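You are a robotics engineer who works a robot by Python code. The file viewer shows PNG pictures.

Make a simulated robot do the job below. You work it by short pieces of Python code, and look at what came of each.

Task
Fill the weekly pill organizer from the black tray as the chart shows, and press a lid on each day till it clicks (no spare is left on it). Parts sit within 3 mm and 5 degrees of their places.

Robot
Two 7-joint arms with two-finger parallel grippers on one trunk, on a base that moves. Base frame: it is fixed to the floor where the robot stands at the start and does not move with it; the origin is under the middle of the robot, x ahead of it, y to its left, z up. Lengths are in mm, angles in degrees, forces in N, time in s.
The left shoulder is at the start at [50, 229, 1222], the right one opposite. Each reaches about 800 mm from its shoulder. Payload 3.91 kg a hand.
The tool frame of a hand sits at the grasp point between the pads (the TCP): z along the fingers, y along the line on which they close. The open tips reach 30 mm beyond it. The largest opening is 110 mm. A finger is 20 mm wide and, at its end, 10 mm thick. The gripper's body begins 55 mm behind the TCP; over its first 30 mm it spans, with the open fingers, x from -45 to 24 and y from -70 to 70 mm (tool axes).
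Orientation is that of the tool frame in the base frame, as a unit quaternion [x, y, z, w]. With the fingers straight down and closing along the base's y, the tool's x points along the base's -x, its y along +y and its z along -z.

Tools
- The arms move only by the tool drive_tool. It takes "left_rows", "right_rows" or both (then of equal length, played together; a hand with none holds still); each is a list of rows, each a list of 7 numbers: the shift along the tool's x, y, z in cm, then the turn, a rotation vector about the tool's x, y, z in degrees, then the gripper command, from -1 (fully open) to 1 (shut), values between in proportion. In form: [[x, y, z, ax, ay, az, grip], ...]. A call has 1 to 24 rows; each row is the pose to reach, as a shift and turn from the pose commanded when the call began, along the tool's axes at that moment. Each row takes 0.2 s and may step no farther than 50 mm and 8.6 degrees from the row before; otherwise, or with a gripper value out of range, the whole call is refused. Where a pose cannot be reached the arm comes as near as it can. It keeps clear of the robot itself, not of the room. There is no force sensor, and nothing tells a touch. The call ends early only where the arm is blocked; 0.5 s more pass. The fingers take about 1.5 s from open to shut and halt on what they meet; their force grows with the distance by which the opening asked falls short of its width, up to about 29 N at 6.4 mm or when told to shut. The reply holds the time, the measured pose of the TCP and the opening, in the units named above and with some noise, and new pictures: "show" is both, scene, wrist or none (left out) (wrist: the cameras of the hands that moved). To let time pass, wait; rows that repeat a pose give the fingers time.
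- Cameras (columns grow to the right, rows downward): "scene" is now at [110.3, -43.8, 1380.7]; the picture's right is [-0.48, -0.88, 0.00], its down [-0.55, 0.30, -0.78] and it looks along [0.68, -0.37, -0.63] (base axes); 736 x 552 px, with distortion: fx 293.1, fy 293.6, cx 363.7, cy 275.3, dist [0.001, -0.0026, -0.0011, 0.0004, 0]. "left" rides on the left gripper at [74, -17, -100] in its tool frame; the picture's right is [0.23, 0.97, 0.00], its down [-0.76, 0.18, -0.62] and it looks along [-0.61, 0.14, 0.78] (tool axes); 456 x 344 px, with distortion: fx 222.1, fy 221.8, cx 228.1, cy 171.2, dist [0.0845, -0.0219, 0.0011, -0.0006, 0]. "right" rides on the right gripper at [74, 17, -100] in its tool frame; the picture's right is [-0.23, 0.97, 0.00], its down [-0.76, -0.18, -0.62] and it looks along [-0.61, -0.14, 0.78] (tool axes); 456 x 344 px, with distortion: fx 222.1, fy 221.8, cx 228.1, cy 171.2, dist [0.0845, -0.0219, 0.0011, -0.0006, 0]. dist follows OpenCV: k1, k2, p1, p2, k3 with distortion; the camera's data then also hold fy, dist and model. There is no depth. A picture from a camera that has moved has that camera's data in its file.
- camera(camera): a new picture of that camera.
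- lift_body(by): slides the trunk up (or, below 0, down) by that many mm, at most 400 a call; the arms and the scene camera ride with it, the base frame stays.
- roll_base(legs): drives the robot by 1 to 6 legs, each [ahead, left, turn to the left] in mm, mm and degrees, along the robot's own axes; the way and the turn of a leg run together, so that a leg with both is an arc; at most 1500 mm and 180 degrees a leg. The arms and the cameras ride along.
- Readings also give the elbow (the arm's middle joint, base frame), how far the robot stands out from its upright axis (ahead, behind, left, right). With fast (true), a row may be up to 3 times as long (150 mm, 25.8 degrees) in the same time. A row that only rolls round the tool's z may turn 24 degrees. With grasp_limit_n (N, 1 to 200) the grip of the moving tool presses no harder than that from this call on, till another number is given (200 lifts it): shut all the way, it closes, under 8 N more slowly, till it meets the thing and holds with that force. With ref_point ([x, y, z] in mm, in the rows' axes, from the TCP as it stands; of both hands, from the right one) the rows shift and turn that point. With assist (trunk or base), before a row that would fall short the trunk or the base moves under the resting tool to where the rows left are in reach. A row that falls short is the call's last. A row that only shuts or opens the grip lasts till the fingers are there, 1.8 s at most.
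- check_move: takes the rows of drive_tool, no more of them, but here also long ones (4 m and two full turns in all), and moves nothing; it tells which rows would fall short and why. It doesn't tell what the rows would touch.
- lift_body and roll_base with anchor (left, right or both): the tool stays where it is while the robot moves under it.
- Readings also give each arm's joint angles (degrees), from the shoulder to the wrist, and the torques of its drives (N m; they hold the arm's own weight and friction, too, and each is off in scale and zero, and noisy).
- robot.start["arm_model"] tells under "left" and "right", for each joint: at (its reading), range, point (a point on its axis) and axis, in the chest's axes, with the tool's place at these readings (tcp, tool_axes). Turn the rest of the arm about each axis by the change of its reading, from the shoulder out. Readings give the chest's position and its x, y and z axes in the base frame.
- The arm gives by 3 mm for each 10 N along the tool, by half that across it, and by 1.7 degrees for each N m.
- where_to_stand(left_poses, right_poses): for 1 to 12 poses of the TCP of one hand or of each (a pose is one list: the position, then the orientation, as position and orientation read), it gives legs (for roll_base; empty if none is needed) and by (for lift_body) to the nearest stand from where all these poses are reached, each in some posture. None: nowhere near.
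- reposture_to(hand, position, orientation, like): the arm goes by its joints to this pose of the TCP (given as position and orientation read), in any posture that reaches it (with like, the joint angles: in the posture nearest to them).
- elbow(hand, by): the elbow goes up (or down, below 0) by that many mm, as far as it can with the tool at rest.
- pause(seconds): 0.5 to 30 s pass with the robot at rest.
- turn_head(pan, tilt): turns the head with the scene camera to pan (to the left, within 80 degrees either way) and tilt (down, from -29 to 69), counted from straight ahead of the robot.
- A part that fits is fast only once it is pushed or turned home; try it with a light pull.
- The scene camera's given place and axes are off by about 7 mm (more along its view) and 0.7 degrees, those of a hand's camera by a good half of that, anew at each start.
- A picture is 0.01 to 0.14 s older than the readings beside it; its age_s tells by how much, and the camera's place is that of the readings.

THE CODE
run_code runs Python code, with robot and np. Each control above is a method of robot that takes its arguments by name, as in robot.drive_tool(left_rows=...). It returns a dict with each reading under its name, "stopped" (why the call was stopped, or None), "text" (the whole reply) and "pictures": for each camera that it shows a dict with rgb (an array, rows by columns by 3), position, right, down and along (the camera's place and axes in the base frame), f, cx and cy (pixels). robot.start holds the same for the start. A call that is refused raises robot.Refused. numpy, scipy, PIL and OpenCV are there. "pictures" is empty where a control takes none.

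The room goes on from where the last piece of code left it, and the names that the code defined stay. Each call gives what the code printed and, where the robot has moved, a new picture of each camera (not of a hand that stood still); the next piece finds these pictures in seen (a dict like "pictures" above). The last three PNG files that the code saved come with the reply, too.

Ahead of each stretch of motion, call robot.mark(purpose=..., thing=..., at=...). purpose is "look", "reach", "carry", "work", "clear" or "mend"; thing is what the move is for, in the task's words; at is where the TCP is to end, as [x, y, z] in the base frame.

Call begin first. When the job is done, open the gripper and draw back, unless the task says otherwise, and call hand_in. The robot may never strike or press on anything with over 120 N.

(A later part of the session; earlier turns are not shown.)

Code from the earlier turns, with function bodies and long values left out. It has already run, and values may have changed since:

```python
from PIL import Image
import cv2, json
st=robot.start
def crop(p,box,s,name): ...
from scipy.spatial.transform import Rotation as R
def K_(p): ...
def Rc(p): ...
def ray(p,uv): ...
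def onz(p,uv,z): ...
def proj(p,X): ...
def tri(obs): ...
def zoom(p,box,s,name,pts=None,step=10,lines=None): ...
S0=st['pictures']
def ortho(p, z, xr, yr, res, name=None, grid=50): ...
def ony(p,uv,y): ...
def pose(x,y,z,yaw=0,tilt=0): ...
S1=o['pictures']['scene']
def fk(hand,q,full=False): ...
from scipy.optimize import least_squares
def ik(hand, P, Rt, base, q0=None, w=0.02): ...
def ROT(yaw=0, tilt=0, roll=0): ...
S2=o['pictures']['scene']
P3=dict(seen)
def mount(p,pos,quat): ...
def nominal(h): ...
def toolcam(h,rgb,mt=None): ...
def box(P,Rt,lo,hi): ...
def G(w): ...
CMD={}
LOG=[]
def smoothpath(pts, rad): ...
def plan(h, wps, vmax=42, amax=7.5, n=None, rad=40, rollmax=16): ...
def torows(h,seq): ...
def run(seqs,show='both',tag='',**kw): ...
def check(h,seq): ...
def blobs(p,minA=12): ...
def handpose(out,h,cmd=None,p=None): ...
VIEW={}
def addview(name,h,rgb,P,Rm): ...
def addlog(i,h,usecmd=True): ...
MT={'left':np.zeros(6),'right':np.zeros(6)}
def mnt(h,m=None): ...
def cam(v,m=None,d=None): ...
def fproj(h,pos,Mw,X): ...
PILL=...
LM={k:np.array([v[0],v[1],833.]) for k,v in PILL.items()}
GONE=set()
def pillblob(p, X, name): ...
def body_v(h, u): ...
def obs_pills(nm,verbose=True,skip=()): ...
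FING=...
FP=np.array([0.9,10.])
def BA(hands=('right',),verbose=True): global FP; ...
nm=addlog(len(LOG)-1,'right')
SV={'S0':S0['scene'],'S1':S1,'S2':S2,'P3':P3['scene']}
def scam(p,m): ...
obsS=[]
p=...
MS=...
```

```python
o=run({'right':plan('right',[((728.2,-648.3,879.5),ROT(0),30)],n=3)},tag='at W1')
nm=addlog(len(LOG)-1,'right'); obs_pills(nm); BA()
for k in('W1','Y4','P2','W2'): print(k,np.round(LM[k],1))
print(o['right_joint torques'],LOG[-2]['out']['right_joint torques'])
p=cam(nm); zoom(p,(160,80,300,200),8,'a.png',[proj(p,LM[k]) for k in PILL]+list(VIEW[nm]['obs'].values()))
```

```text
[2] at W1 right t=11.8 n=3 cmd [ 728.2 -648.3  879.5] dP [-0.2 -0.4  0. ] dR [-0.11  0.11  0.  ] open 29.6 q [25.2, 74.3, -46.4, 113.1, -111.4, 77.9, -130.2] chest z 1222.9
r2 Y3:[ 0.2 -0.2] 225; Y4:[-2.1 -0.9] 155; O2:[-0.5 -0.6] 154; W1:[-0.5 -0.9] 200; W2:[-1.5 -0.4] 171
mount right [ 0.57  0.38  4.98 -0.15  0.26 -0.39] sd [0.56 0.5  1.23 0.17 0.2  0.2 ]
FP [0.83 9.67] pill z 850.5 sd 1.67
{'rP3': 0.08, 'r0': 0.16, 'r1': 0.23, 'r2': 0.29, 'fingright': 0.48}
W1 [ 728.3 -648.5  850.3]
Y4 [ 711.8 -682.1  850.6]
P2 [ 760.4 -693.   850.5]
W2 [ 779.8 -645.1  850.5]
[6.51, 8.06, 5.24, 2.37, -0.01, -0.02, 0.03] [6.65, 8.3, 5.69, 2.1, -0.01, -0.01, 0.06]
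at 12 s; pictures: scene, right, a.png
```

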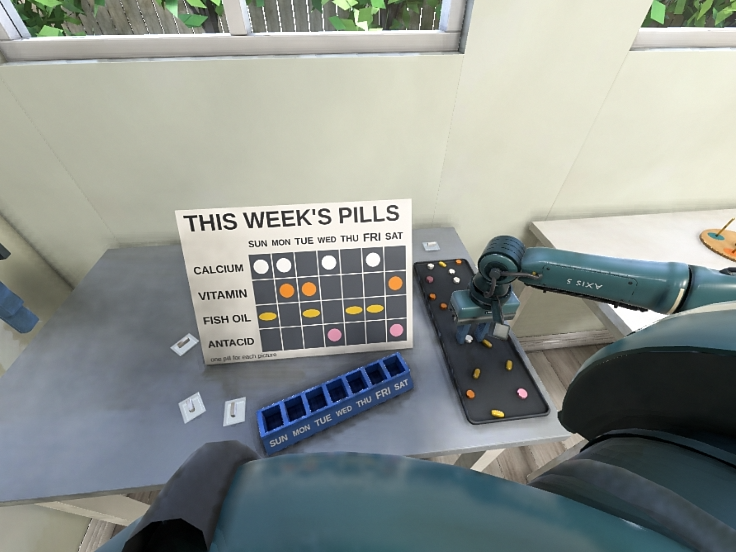

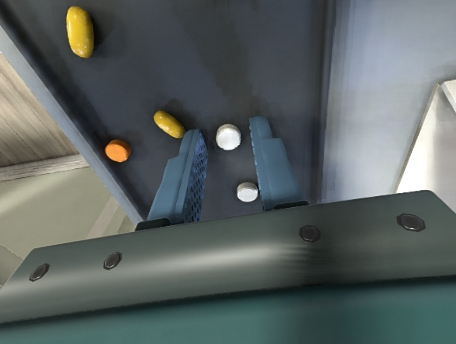

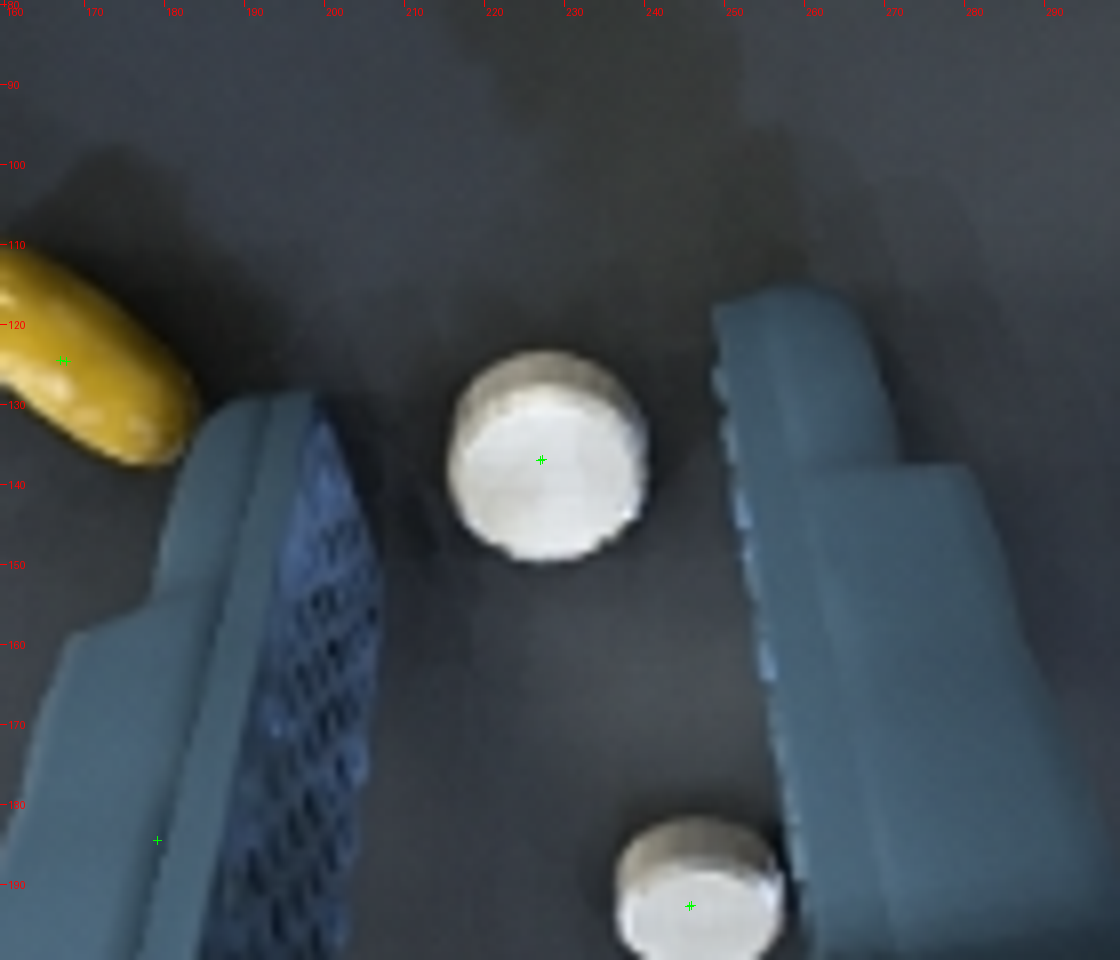

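```python
for k in ('Y4',): VIEW['r2']['obs'].pop(k,None)
sc=scam(LOG[2]['out']['pictures']['scene'],MS)
zoom(sc,(250,345,420,460),7,'a.png')
zoom(cam('rP3'),(320,0,456,80),8,'b.png')
```

```text
at 12 s; pictures: a.png, b.png
```

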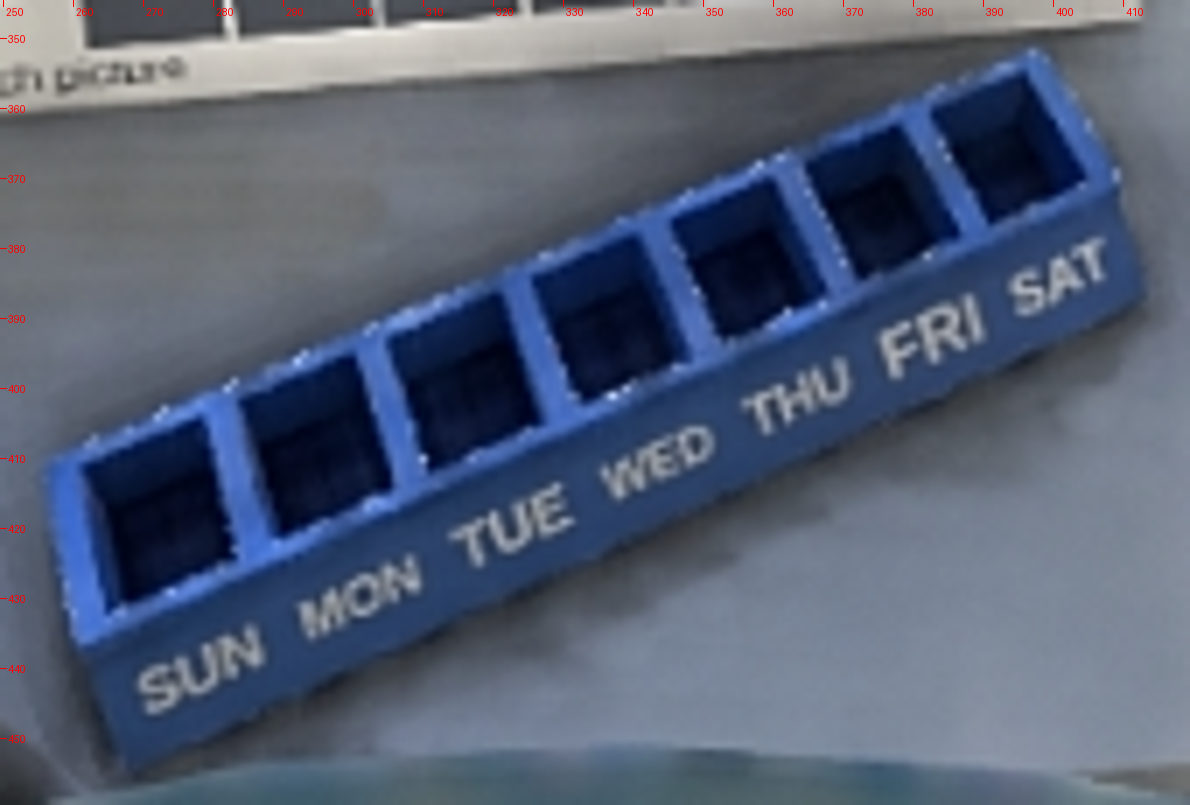

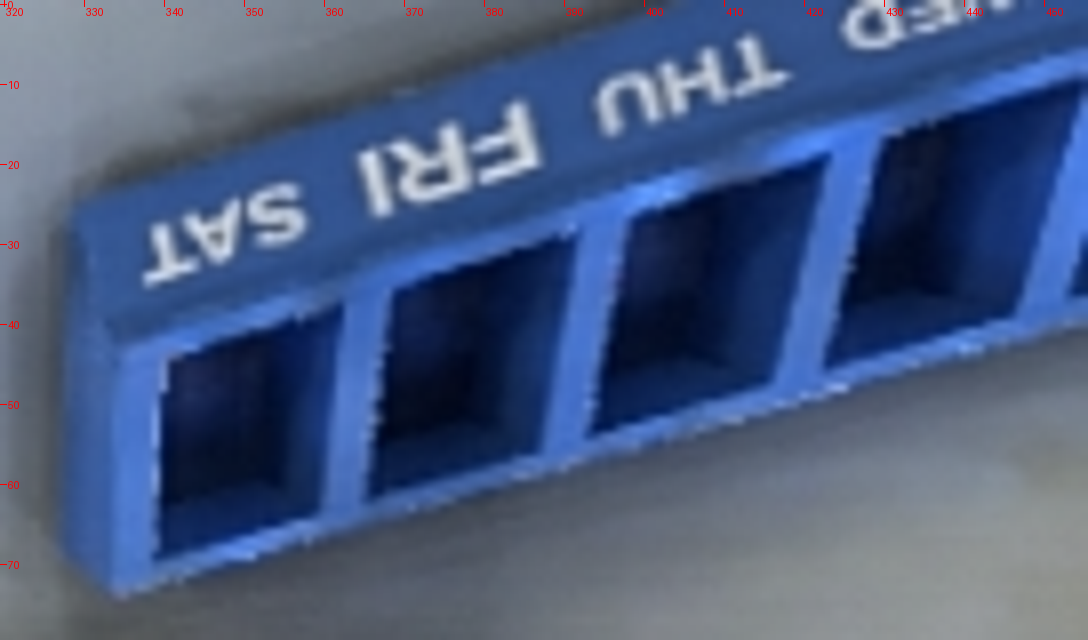

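```python
DAYS=['SUN','MON','TUE','WED','THU','FRI','SAT']
def orgpt(g,i,sa,sb,dz=0):
    # g: cx,cy,ztop,yaw,pitch,a(half depth),b(half width); sa +1 back, sb +1 left
    u=np.array([np.cos(np.radians(g[3])),np.sin(np.radians(g[3])),0]);v=np.array([-u[1],u[0],0])
    return np.array([g[0],g[1],g[2]+dz])+u*sa*g[5]+v*((3-i)*g[4]+sb*g[6])
def Z(o_,s_,x,y): return np.array([o_[0]+x/s_-.5,o_[1]+y/s_-.5])
oo=[(sc,i,a,b,Z((250,345),7,x,y)) for i,a,b,x,y in[(0,1,1,83,465),(0,1,-1,203,415),(0,-1,-1,238,560),(0,-1,1,107,617),(6,1,1,928,112),(6,1,-1,1025,72),(6,-1,-1,1088,180),(6,-1,1,988,223),(3,1,1,532,277),(3,1,-1,642,232),(3,-1,-1,692,356),(3,-1,1,580,405)]]
pc=cam('rP3')
oo+=[(pc,i,a,b,Z((320,0),8,x,y)) for i,a,b,x,y in[(6,-1,-1,165,360),(6,-1,1,345,302),(6,1,1,320,512),(6,1,-1,158,562),(5,-1,-1,393,290),(5,-1,1,578,230),(5,1,1,541,452),(5,1,-1,367,502),(3,-1,-1,880,138),(3,-1,1,1083,80),(3,1,1,1018,314),(3,1,-1,823,370)]]
so=least_squares(lambda g:np.concatenate([proj(p,orgpt(g,i,a,b))-uv for p,i,a,b,uv in oo]),[650,-370,875,17,38,18,15])
ORG=so.x;print(np.round(ORG,1),np.round(so.fun,1))
for i in range(7): print(DAYS[i],np.round(orgpt(ORG,i,0,0),1))
print('bottom corner',tri([(sc,Z((250,345),7,1146,298)),(pc,Z((320,0),8,75,205))]))
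```

```text
[ 639.5 -366.2  871.7   17.4   37.9   18.    14.9] [-0.4  0.4  0.2  0.1  0.2 -0.3  0.4 -0.3 -0.1 -0.  -0.2 -0.1  0.2  0.1
  0.4  0.3 -0.1  0.2 -0.3  0.1  0.1  0.1 -0.   0.3  0.3 -0.  -0.1  0.4
  0.   0.2 -0.3 -0.1  0.  -0.   0.2  0.3 -0.1 -0.1 -0.1 -0.2  0.3  0.2
  0.5 -0.2 -0.4  0.2 -0.   0. ]
SUN [ 605.4 -257.6  871.7]
MON [ 616.8 -293.8  871.7]
TUE [ 628.1 -330.   871.7]
WED [ 639.5 -366.2  871.7]
THU [ 650.9 -402.3  871.7]
FRI [ 662.2 -438.5  871.7]
SAT [ 673.6 -474.7  871.7]
bottom corner (array([ 640.86529842, -508.26702452,  842.02044701]), [array([0.1, 0.1]), array([0. , 0.1])])
at 12 s; pictures: none, as the robot has not moved
```

```python
def hold(h,g,n=1,P=None):
    return [((CMD[h]['P'] if P is None else np.array(P,float)).copy(),CMD[h]['R'].copy(),g)]*n
o=run({'right':hold('right',1.0)},tag='grip W1',grasp_limit_n=10)
if o['right_opening']>8:
    GONE.add('W1')
    tgt=orgpt(ORG,5,0,0)
    robot.mark(purpose="carry",thing="white calcium pill to FRI",at=list(map(float,tgt+[0,0,33])))
    o=run({'right':plan('right',[((728,-645,935),None,None),((tgt[0],tgt[1],935),ROT(17.4),None)],rad=35)},tag='over FRI')
    nm=addlog(len(LOG)-1,'right'); p=cam(nm)
    L=[proj(p,np.array([orgpt(ORG,i,a,b) for a,b in[(1,1),(1,-1),(-1,-1),(-1,1),(1,1)]])) for i in range(7)]
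    zoom(p,(130,40,456,220),3.5,'a.png',lines=L)
```

```text
[3] grip W1 right t=13.2 n=1 cmd [ 728.2 -648.3  879.5] dP [-0.2 -0.4 -0.1] dR [-0.11  0.11  0.  ] open 15.1 q [25.2, 74.3, -46.4, 113.1, -111.4, 77.9, -130.2] chest z 1222.9
[4] over FRI right t=15.4 n=8 cmd [ 662.2 -438.5  935. ] dP [-0.4  0.3 -0.2] dR [ 0.26 -0.19 -0.15] open 15.0 q [48.8, 43.3, -64.1, 125.0, -116.7, 101.9, -110.3] chest z 1221.0
at 15 s; pictures: scene, right, a.png
```

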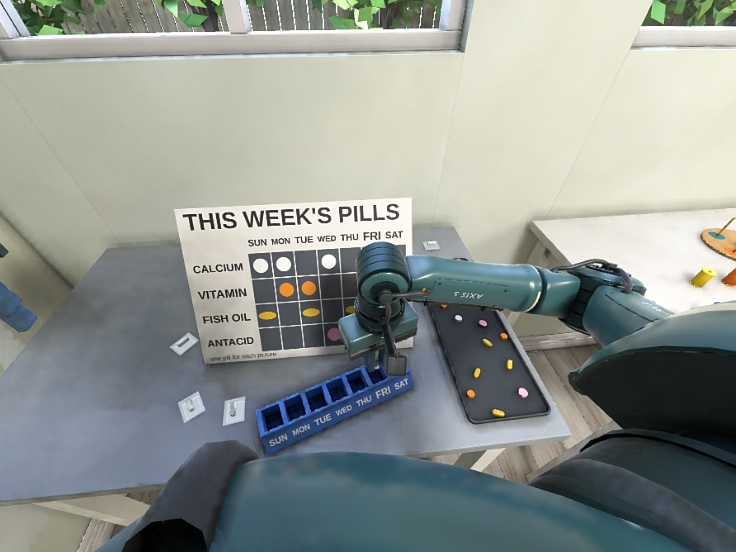

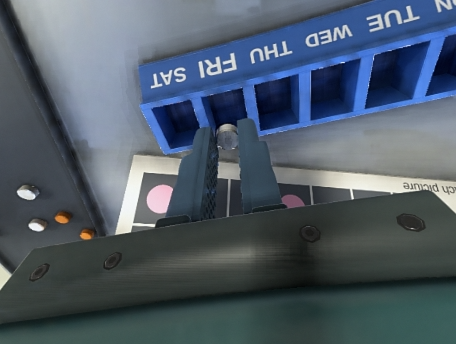

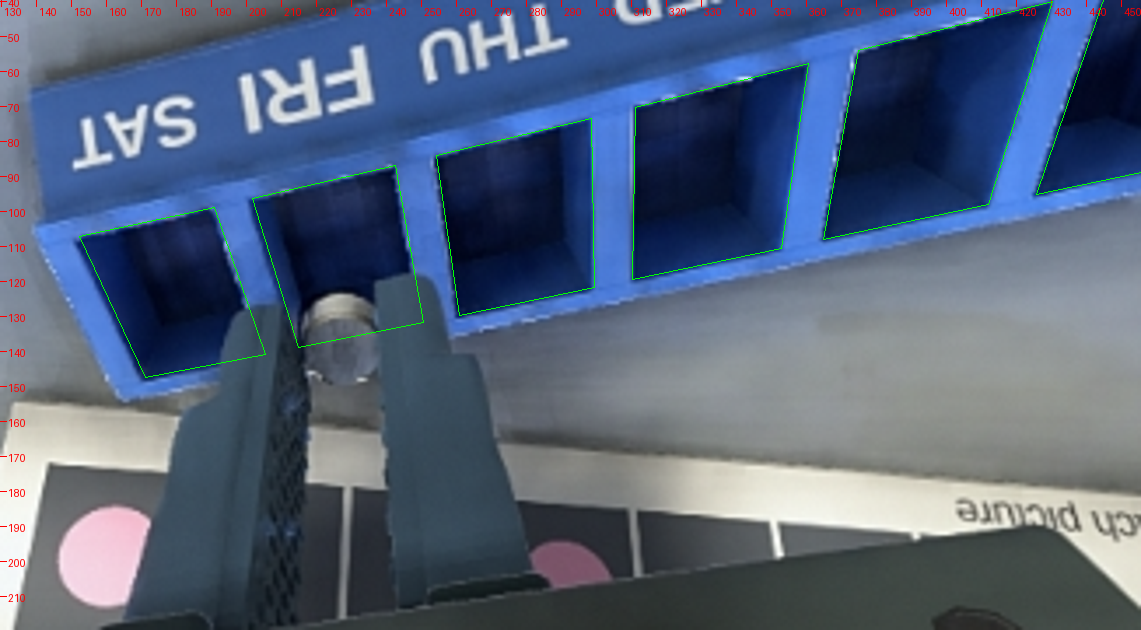

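```python
def capyaw(nm,k):
    p=cam(nm); b=pillblob(p,LM[k],k)
    if b is None: return None
    X=onz(p,b['pts'].astype(float),LM[k][2])[:,:2]; X-=X.mean(0); w,v=np.linalg.eigh(X.T@X/len(X))
    a=np.degrees(np.arctan2(v[1,1],v[0,1])); return round((a+90)%180-90,1),np.round(4*np.sqrt(w),1),round(b['occ'],2)
for k in('Y2','Y3','Y4','Y5'): print(k,[capyaw(n,k) for n in('rP3','r0','r1')])
sc=scam(LOG[2]['out']['pictures']['scene'],MS); sc3=scam(P3['scene'],MS)
for b in blobs(sc3,6):
    X=onz(sc3,b['uv'],850.5)
    if 540<X[0]<700 and -750<X[1]<-590: print(np.round(b['col']),np.round(X,1))
A=ortho(cam('rP3'),855,(540,1000),(-780,-500),0.5,'a.png',20)
B=ortho(sc3,855,(540,1000),(-780,-500),0.5,'b.png',20)
C=ortho(cam('r0'),855,(540,1000),(-780,-500),0.5,'c.png',20)
Image.fromarray(np.hstack([np.array(Image.open(f)) for f in('a.png','b.png','c.png')])).save('d.png')
import os
for f in('a.png','b.png','c.png'): os.remove(f)
pc=cam('rP3')
print('chart BR',tri([(pc,(302,82.5)),(cam('r0'),(353.5,55)),(cam('r1'),(399,65))]))
```

```text
Y2 [(np.float64(-40.8), array([10.6, 22.2]), np.float64(0.0)), None, None]
Y3 [(np.float64(-32.3), array([10.4, 21.9]), np.float64(0.0)), (np.float64(-31.8), array([10. , 22.1]), np.float64(0.0)), (np.float64(-32.2), array([ 9.8, 21.8]), np.float64(0.0))]
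Y4 [(np.float64(29.3), array([10.6, 22. ]), np.float64(0.0)), (np.float64(31.5), array([10.6, 21.6]), np.float64(0.0)), (np.float64(32.9), array([10.4, 21.8]), np.float64(0.0))]
Y5 [(np.float64(-80.0), array([12.9, 21.9]), np.float64(0.0)), None, None]
[200. 173.  83.] [ 658.7 -703.7  850.5]
[175. 153.  90.] [ 649.9 -633.6  850.5]
[236. 193. 219.] [ 602.2 -701.   850.5]
[203. 132.  72.] [ 612.1 -606.   850.5]
[216. 188.  88.] [ 573.6 -640.   850.5]
chart BR (array([ 723.88651035, -527.59425539,  845.01251092]), [array([ 0.1, -0. ]), array([-0.9,  1. ]), array([ 1. , -1.3])])
at 15 s; pictures: d.png
```

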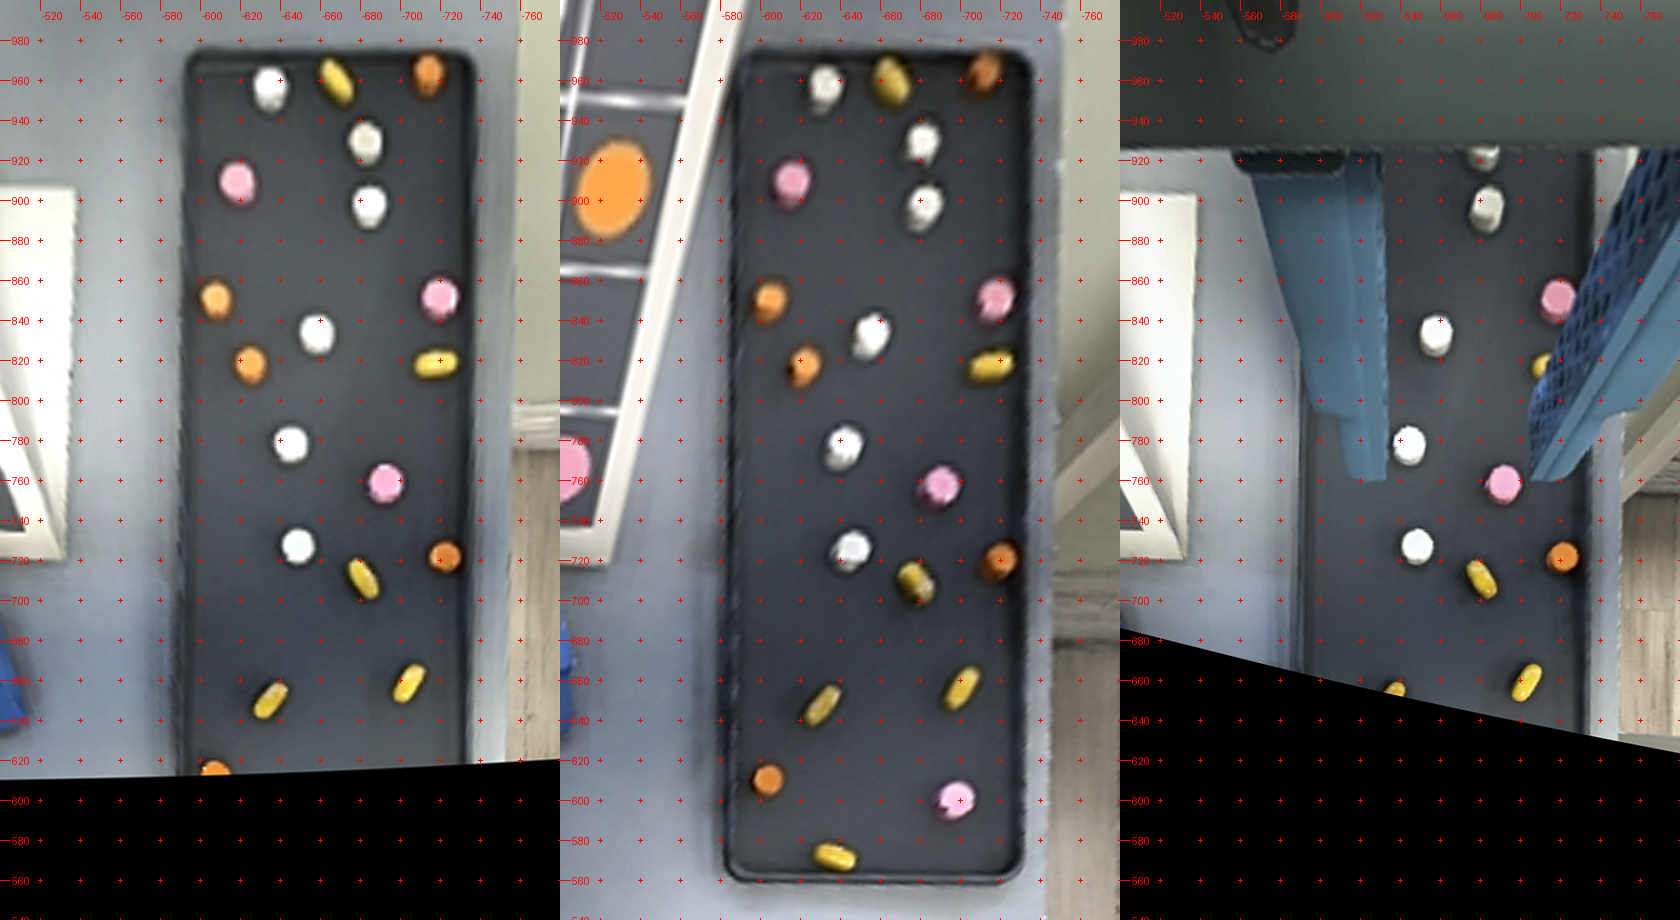

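```python
for k,v in dict(P1=(603.5,-702),O1=(612.8,-607),Y1=(574,-641)).items(): LM[k]=np.array([*v,850.5])
NAME={'W':'white calcium pill','O':'orange vitamin pill','Y':'yellow fish oil capsule','P':'pink antacid pill'}
def fl(a): return [round(float(x),1) for x in a]
def cellpos(day,back,left,z):
    X=orgpt(ORG,DAYS.index(day),back/ORG[5],left/ORG[6]); X[2]=z; return X
def release(k,day,w=25):
    robot.mark(purpose="clear",thing=f"{NAME[k[0]]} in {day}",at=fl(CMD['right']['P']))
    return run({'right':hold('right',G(w))},tag=f'release {k} {day}',show='wrist')
def reach(k,yaw,w,off=(0,0),z=879.0,zt=928,via=None):
    X=LM[k][:2]+np.array(off); c=CMD['right']['P']
    robot.mark(purpose="reach",thing=NAME[k[0]]+" in the black tray",at=fl([*X,z]))
    d=X-c[:2]; d/=np.linalg.norm(d)
    wps=[((*(c[:2]+d*8),zt),None,None)]+(via or [])+[((*X,zt),ROT(yaw),w),((*X,z),None,None)]
    seq=plan('right',wps,rad=28,vmax=[30]+[42]*(len(wps)-2)+[22])
    out=run({'right':seq},tag='at '+k); nm=addlog(len(LOG)-1,'right'); p=cam(nm)
    b=pillblob(p,LM[k],k)
    if b is not None:
        Y=onz(p,b['uv'],LM[k][2]); print(k,'in tool frame',np.round(VIEW[nm]['R'].T@(Y-VIEW[nm]['P']),1),'occ',round(b['occ'],2), capyaw(nm,k) if k[0]=='Y' else '')
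    obs_pills(nm,skip=[k] if k[0]=='Y' else [])
    zoom(p,(160,80,300,200),5,'a.png',[proj(p,LM[k])])
    return out
o=run({'right':plan('right',[(cellpos('FRI',4,-4,904.5),None,None)],vmax=20)},tag='mouth FRI',show='wrist')
o=release('W1','FRI')
zoom(o['pictures']['right'],(160,80,300,200),5,'b.png')
o=reach('Y2',-40,24,z=879.3)
```

```text
[5] mouth FRI right t=16.7 n=4 cmd [ 667.2 -441.1  904.5] dP [-0.6 -0.6 -0.5] dR [ 0.13 -0.1  -0.15] open 15.0 q [46.2, 43.9, -66.3, 122.0, -120.6, 97.6, -112.9] chest z 1221.0
[6] release W1 FRI right t=17.2 n=1 cmd [ 667.2 -441.1  904.5] dP [-0.6 -0.6 -0.6] dR [-0.11 -0.02 -0.04] open 24.8 q [46.3, 43.7, -66.5, 121.8, -120.6, 97.9, -112.8] chest z 1221.0
[7] at Y2 right t=20.1 n=12 cmd [ 650.  -634.4  879.3] dP [-0.4 -0.8  0.4] dR [0.   0.   0.01] open 24.8 q [26.1, 83.6, -57.7, 129.3, -115.6, 70.2, -76.6] chest z 1221.0
r7 Y1:[1.9 0.6] 196; O1:[ 0.3 -0.8] 186; P1:[-0.6 -1.3] 208
at 20 s; pictures: scene, right, b.png, a.png
```

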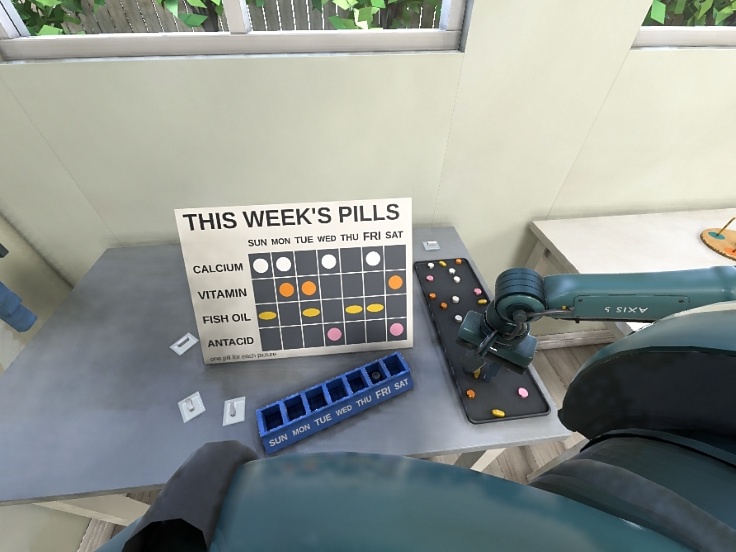

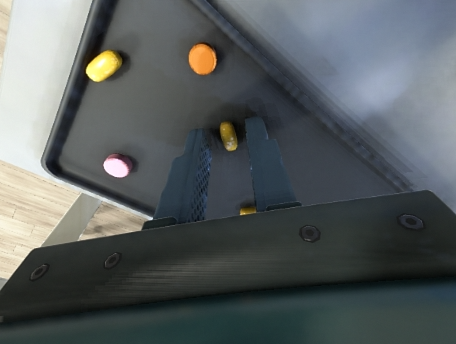

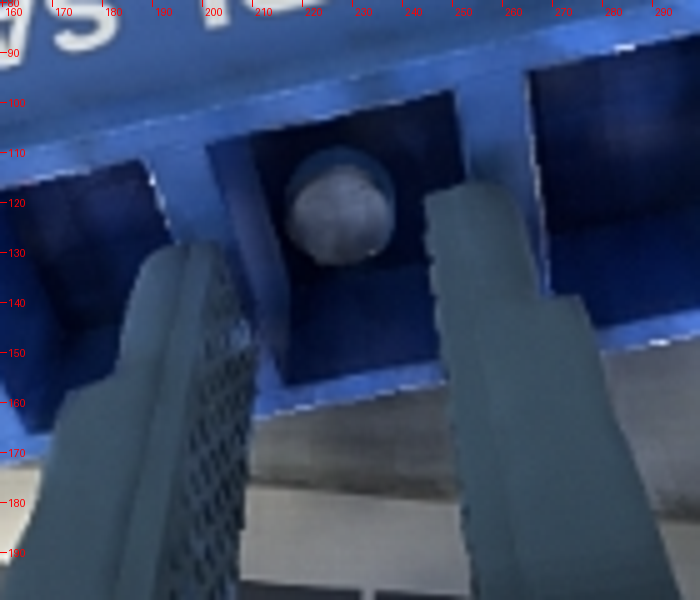

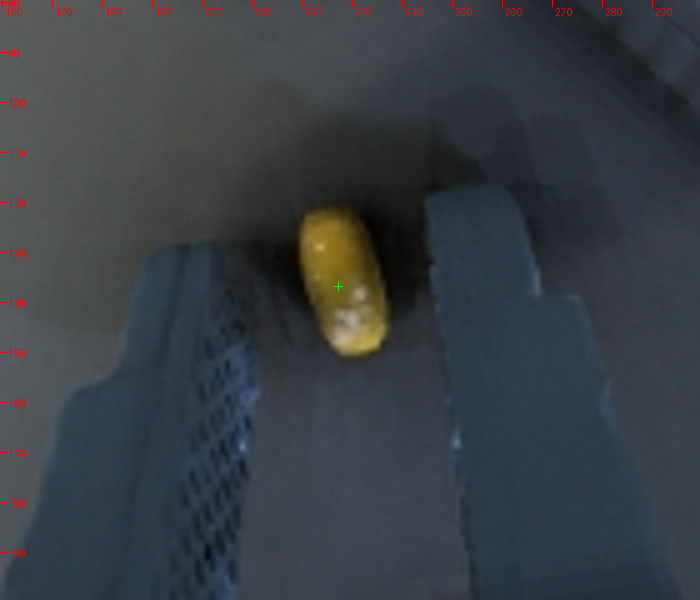

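```python
def grip(k,lo,hi):
    out=run({'right':hold('right',1.0)},tag='grip '+k,grasp_limit_n=10,show='wrist')
    assert lo<out['right_opening']<hi and not out['stopped'],'grip failed'
    GONE.add(k); return out
def carry(k,day,back,left,yaw=17.4,zt=930,via=None,zr=904.5):
    X=cellpos(day,back,left,zr); c=CMD['right']['P']
    robot.mark(purpose="carry",thing=f"{NAME[k[0]]} to {day}",at=fl(X))
    wps=[((*c[:2],zt),None,None)]+(via or [])+[((*X[:2],zt),ROT(yaw),None),(X,None,None)]
    seq=plan('right',wps,rad=[30]+[50]*(len(wps)-3)+[22],vmax=[28]+[42]*(len(wps)-2)+[18])
    out=run({'right':seq},tag=f'mouth {day}',show='wrist'); addlog(len(LOG)-1,'right')
    assert not out['stopped'] and out['right_opening']>5,'lost'
    return out
def pair(o1,o2,name='b.png'):
    ims=[np.clip((q['pictures']['right']['rgb'][80:200,160:300]/255.)**0.75*255,0,255).astype(np.uint8) for q in(o1,o2)]
    Image.fromarray(np.hstack(ims)).resize((1120,480),Image.BICUBIC).save(name)
grip('Y2',6,13)
o1=carry('Y2','FRI',-2,7)
o2=release('Y2','FRI',22); pair(o1,o2)
o=reach('Y3',-32,20,off=(0,1.5),z=879.3)
```

```text
[8] grip Y2 right t=21.7 n=1 cmd [ 650.  -634.4  879.3] dP [ 0.2 -0.2  4. ] dR [-0.08 -0.22  0.01] open 0.8 q [26.3, 83.9, -57.5, 129.6, -115.3, 70.4, -76.6] chest z 1220.0
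Traceback (most recent call last):
  File "code25", line 17, in <module>
    grip('Y2',6,13)
    ~~~~^^^^^^^^^^^
  File "code25", line 4, in grip
    assert lo<out['right_opening']<hi and not out['stopped'],'grip failed'
           ^^^^^^^^^^^^^^^^^^^^^^^^^^^^^^^^^^^^^^^^^^^^^^^^^
AssertionError: grip failed
at 22 s; pictures: scene, right
```

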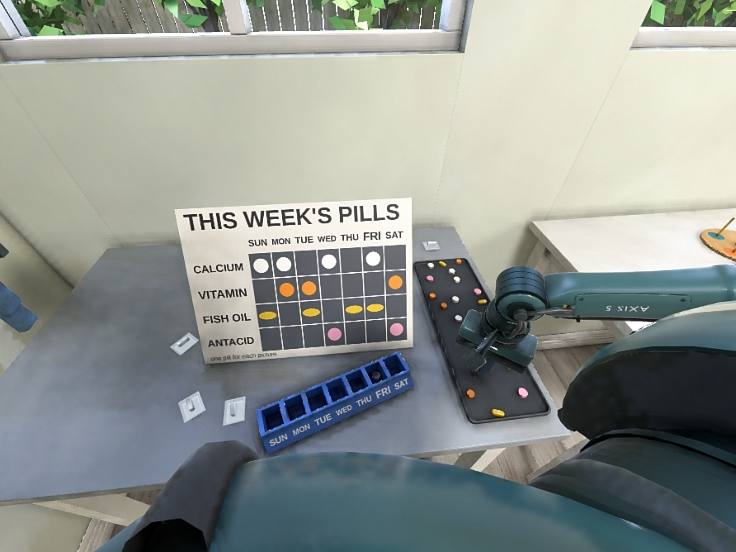

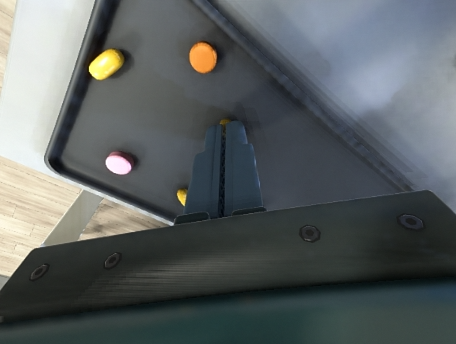

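```python
zoom(o['pictures']['right'],(160,80,300,200),5,'c.png')
robot.mark(purpose="mend",thing="yellow fish oil capsule: open and grip lower",at=[650,-634.4,876.5])
P=CMD['right']['P']+[0,0,5]
o=run({'right':hold('right',1.0,1,P)+hold('right',G(24),1,P)},tag='reopen')
nm=addlog(len(LOG)-1,'right'); p=cam(nm)
zoom(p,(160,80,300,200),5,'a.png',[proj(p,LM['Y2'])])
obs_pills(nm,skip=['Y2']);BA()
for k in PILL: print(k,np.round(LM[k],1),end='; ')
```

```text
[9] reopen right t=22.6 n=2 cmd [ 650.  -634.4  884.3] dP [ 0.3 -0.5 -0.5] dR [-0.11  0.04  0.01] open 24.0 q [26.4, 84.2, -57.4, 129.9, -115.1, 70.6, -76.6] chest z 1220.7
r9 Y1:[1.9 0.2] 198; O1:[ 0.7 -1.2] 188; P1:[-0.3 -1.5] 215; Y4:[-3.8 -0.9] 90
mount right [ 0.39  0.78  3.06 -0.08  0.34 -0.53] sd [0.57 0.5  1.26 0.17 0.2  0.19]
FP [1.36 9.84] pill z 851.4 sd 1.45
{'rP3': 0.08, 'r0': 0.16, 'r1': 0.21, 'r2': 0.14, 'r7': 0.09, 'r9': 0.59, 'fingright': 0.57}
Y1 [ 574.4 -640.2  851.4]; O1 [ 612.5 -605.7  851.4]; P1 [ 602.8 -700.9  851.4]; Y2 [ 648.7 -634.7  851.4]; Y3 [ 657.7 -704.8  851.3]; Y4 [ 710.7 -682.2  851.2]; O2 [ 722.2 -723.3  851.7]; W1 [ 727.1 -648.6  851.3]; P2 [ 759.4 -693.1  851.4]; W2 [ 778.8 -645.1  851.5]; Y5 [ 819.8 -718.2  851.4]; O3 [ 818.7 -624.7  851.4]; W3 [ 835.  -658.2  851.6]; P3 [ 853.2 -720.1  851.4]; O4 [ 852.  -607.1  851.4]; W4 [ 899.6 -684.3  851.5]; P4 [ 910.8 -617.7  851.4]; W5 [ 931.4 -682.6  851.4]; W6 [ 959.  -634.2  851.4]; Y6 [ 963.2 -667.7  851.4]; O5 [ 966.4 -714.7  851.4];
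at 23 s; pictures: scene, right, c.png, a.png
```

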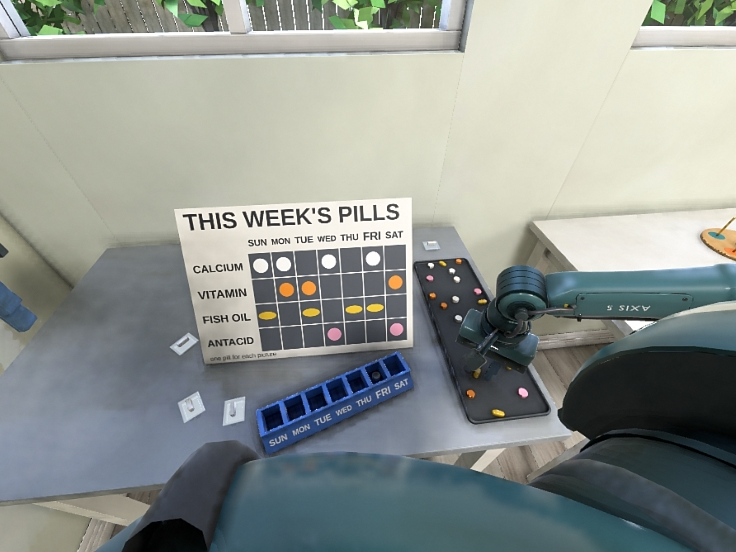

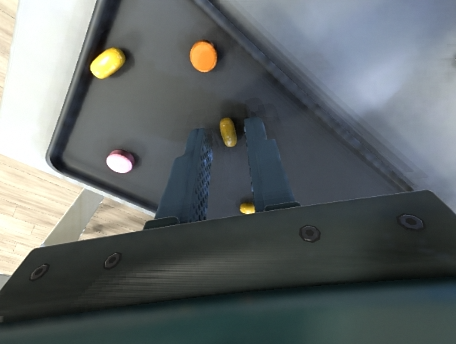

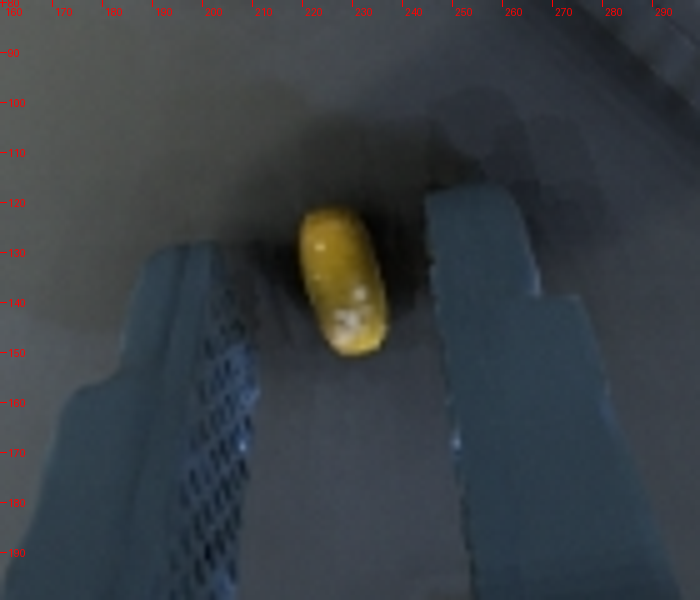

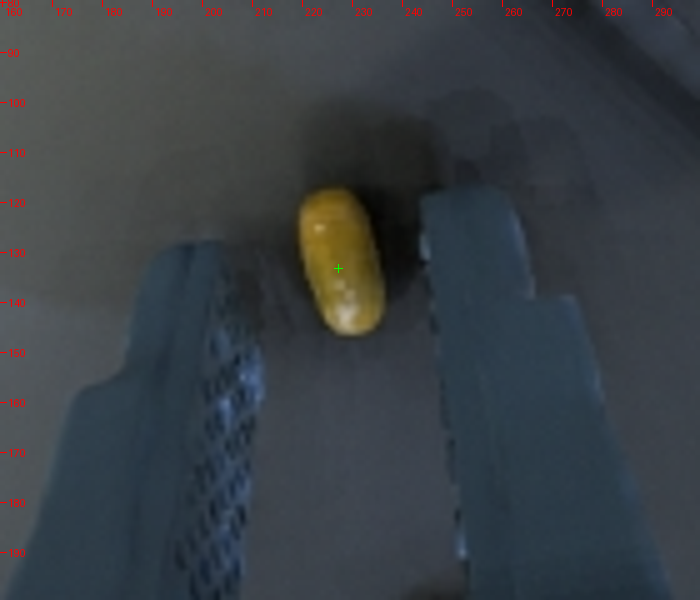

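```python
VIEW['r9']['obs'].pop('Y4'); BA()
o=run({'right':plan('right',[((649.3,-634.3,876.3),None,None)],vmax=10)},tag='lower',show='wrist')
print(o['right_joint torques'],LOG[7]['out']['right_joint torques'],LOG[8]['out']['right_joint torques'])
o1=grip('Y2',5,13); pair(o,o1)
print(o1['right_joint torques'])
```

```text
mount right [ 0.48  0.35  4.95 -0.16  0.29 -0.37] sd [0.56 0.5  1.23 0.17 0.2  0.2 ]
FP [0.83 9.67] pill z 850.5 sd 1.66
{'rP3': 0.08, 'r0': 0.15, 'r1': 0.11, 'r2': 0.15, 'r7': 0.03, 'r9': 0.03, 'fingright': 0.48}
[10] lower right t=23.5 n=2 cmd [ 649.3 -634.3  876.3] dP [-0.2  1.2  0. ] dR [-0.04 -0.11  0.01] open 24.0 q [25.8, 83.3, -58.0, 129.2, -116.3, 69.9, -76.3] chest z 1220.8
[4.47, 7.24, 4.33, 2.25, -0.12, 0.01, 0.08] [5.04, 7.53, 4.43, 2.38, -0.13, 0.01, 0.07] [3.33, 6.2, 2.78, 1.19, -0.12, -0.12, 0.02]
[11] grip Y2 right t=24.8 n=1 cmd [ 649.3 -634.3  876.3] dP [-0.2  1.2  0. ] dR [-0.04 -0.11  0.01] open 8.3 q [25.8, 83.3, -58.0, 129.2, -116.3, 69.9, -76.3] chest z 1220.8
[4.96, 7.56, 4.43, 2.49, -0.02, -0.04, 0.06]
at 25 s; pictures: scene, right, b.png
```

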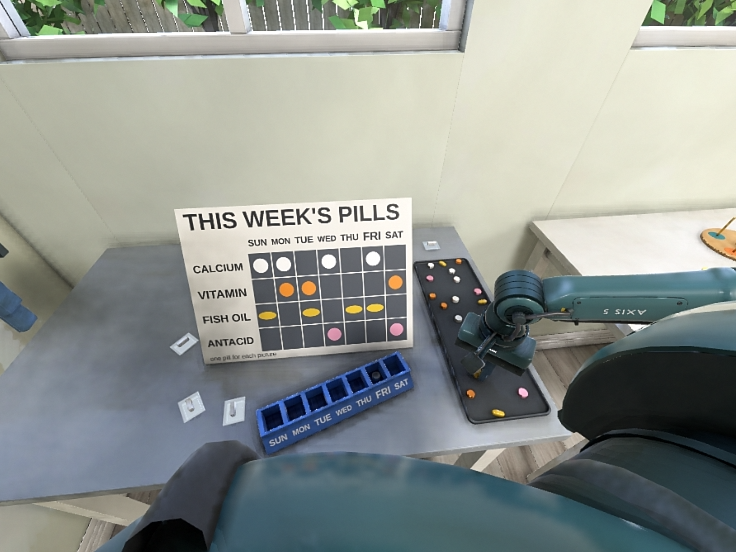

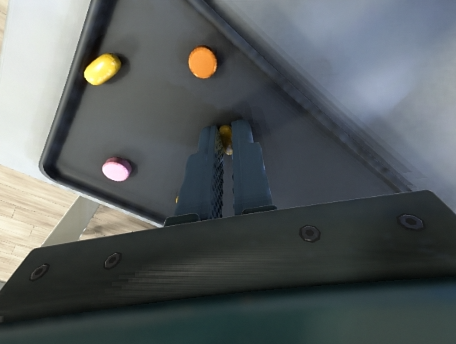

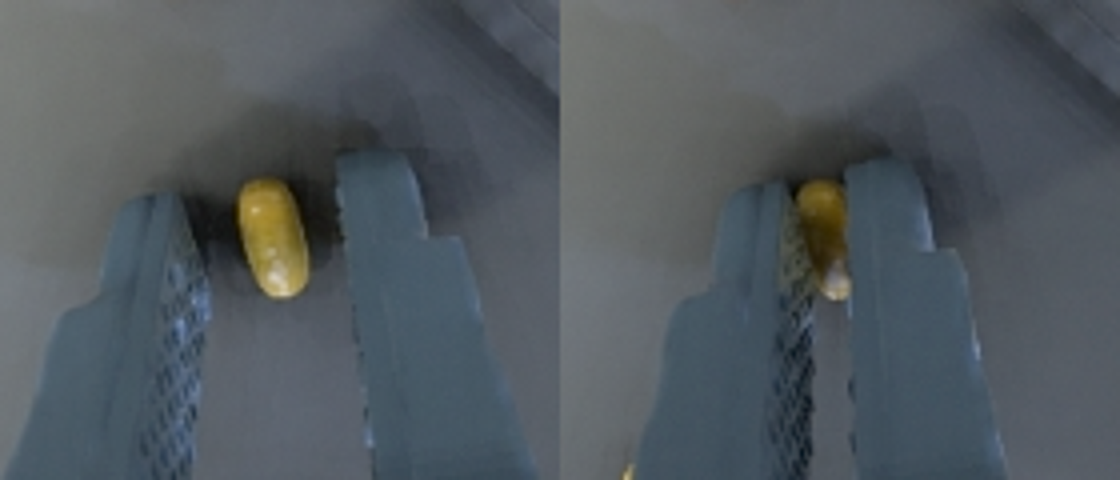

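```python
ZG=876.2
o1=carry('Y2','FRI',-2,7,zr=904)
o2=release('Y2','FRI',21); pair(o1,o2)
o=reach('Y3',-32,21,off=(0,1.5),z=ZG)
```

```text
[12] mouth FRI right t=27.7 n=13 cmd [ 658.2 -432.4  904. ] dP [ 0.3  0.9 -0.1] dR [-0.02  0.11 -0.38] open 8.3 q [45.8, 41.9, -66.6, 122.4, -121.2, 99.1, -110.9] chest z 1220.8
[13] release Y2 FRI right t=28.3 n=1 cmd [ 658.2 -432.4  904. ] dP [ 0.3  0.8 -0.2] dR [0.11 0.02 0.21] open 21.2 q [45.8, 41.9, -66.6, 122.4, -121.2, 99.0, -111.4] chest z 1220.8
[14] at Y3 right t=31.0 n=12 cmd [ 658.9 -702.7  876.2] dP [ 1.3 -1.1 -0.3] dR [0.06 0.22 0.09] open 21.2 q [25.3, 93.9, -61.2, 123.2, -108.1, 58.6, -97.6] chest z 1220.8
Y3 in tool frame [ 0.9 -1.2 25.1] occ 0.0 (np.float64(-30.2), array([ 9., 23.]), np.float64(0.0))
r14 P1:[-0.6 -0.4] 264; Y4:[-1.1  0.1] 140
at 31 s; pictures: scene, right, b.png, a.png
```

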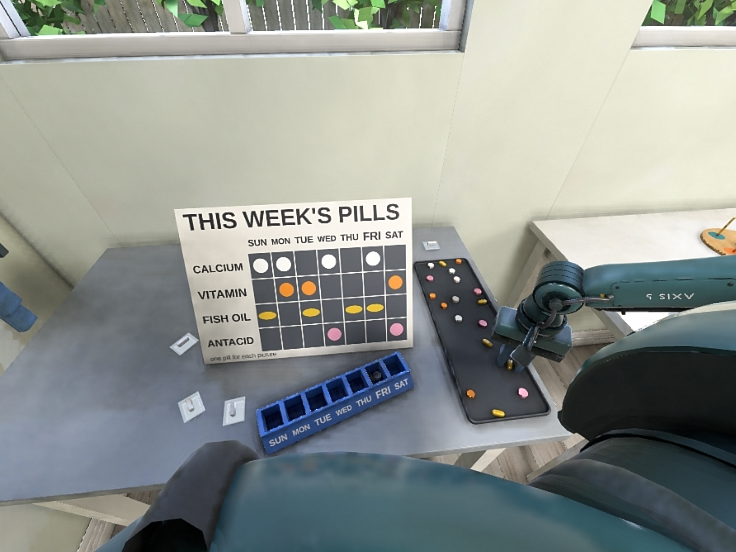

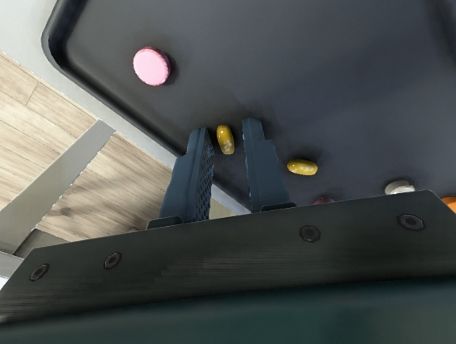

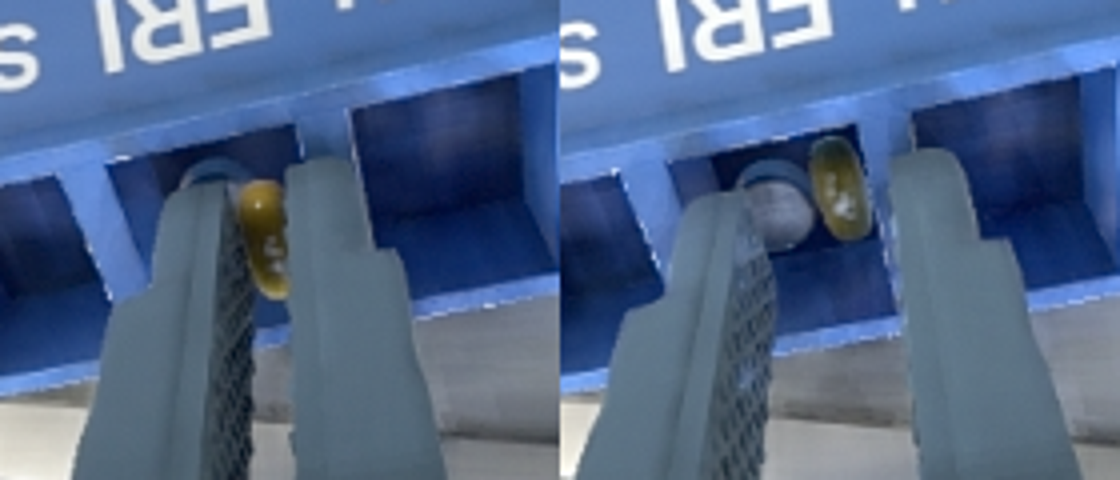

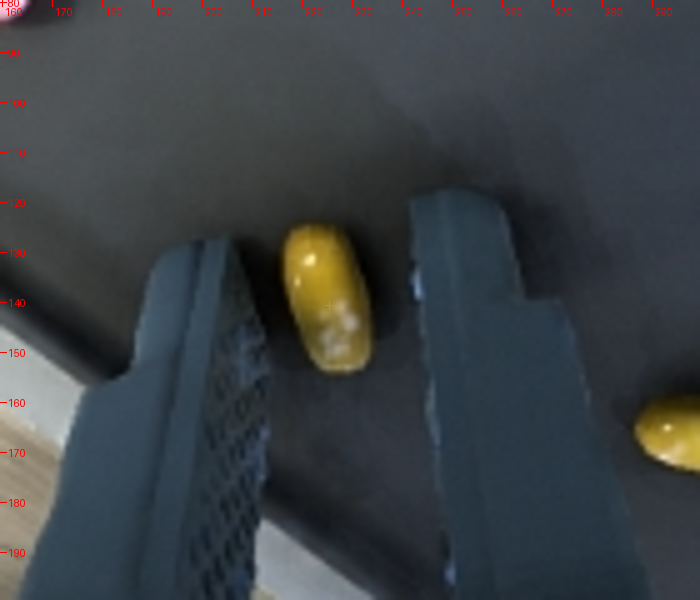

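```python
_run=run
def run(seqs,show='both',tag='',chk=True,**kw):
    if chk and max(len(v) for v in seqs.values())>3:
        for h,v in seqs.items():
            t=robot.check_move(**{h+'_rows':torows(h,v[:24])})['text']
            if 'every row is in reach' not in t: raise RuntimeError(h+': '+t)
    return _run(seqs,show=show,tag=tag,**kw)
grip('Y3',6,12)
o1=carry('Y3','THU',0,0,zr=904)
o2=release('Y3','THU',22); pair(o1,o2)
o=reach('Y4',28,22,z=ZG)
```

```text
[15] grip Y3 right t=32.2 n=1 cmd [ 658.9 -702.7  876.2] dP [ 0.8  0.7 -0.8] dR [0.06 0.22 0.09] open 8.2 q [25.3, 94.0, -61.2, 123.3, -108.2, 58.6, -97.4] chest z 1220.8
[16] mouth THU right t=35.0 n=12 cmd [ 650.9 -402.3  904. ] dP [-0.4  0.7 -0.4] dR [-0.03  0.23  0.21] open 8.2 q [49.6, 36.6, -71.3, 120.1, -121.1, 99.1, -107.0] chest z 1221.0
[17] release Y3 THU right t=35.5 n=1 cmd [ 650.9 -402.3  904. ] dP [-0.5  0.6 -0.5] dR [-0.03  0.23  0.21] open 22.0 q [49.5, 36.6, -71.3, 120.1, -121.1, 99.1, -107.0] chest z 1221.0
[18] at Y4 right t=38.1 n=11 cmd [ 712.  -681.7  876.2] dP [-0.4 -0.2 -1.4] dR [-0.14  0.08 -0.23] open 22.0 q [38.1, 83.8, -65.8, 114.8, -107.0, 67.6, -159.7] chest z 1221.1
Y4 in tool frame [ 0.4 -0.  24.8] occ 0.0 (np.float64(31.8), array([ 9.9, 23. ]), np.float64(0.0))
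r18 O2:[-0.3 -0.7] 159
at 38 s; pictures: scene, right, b.png, a.png
```

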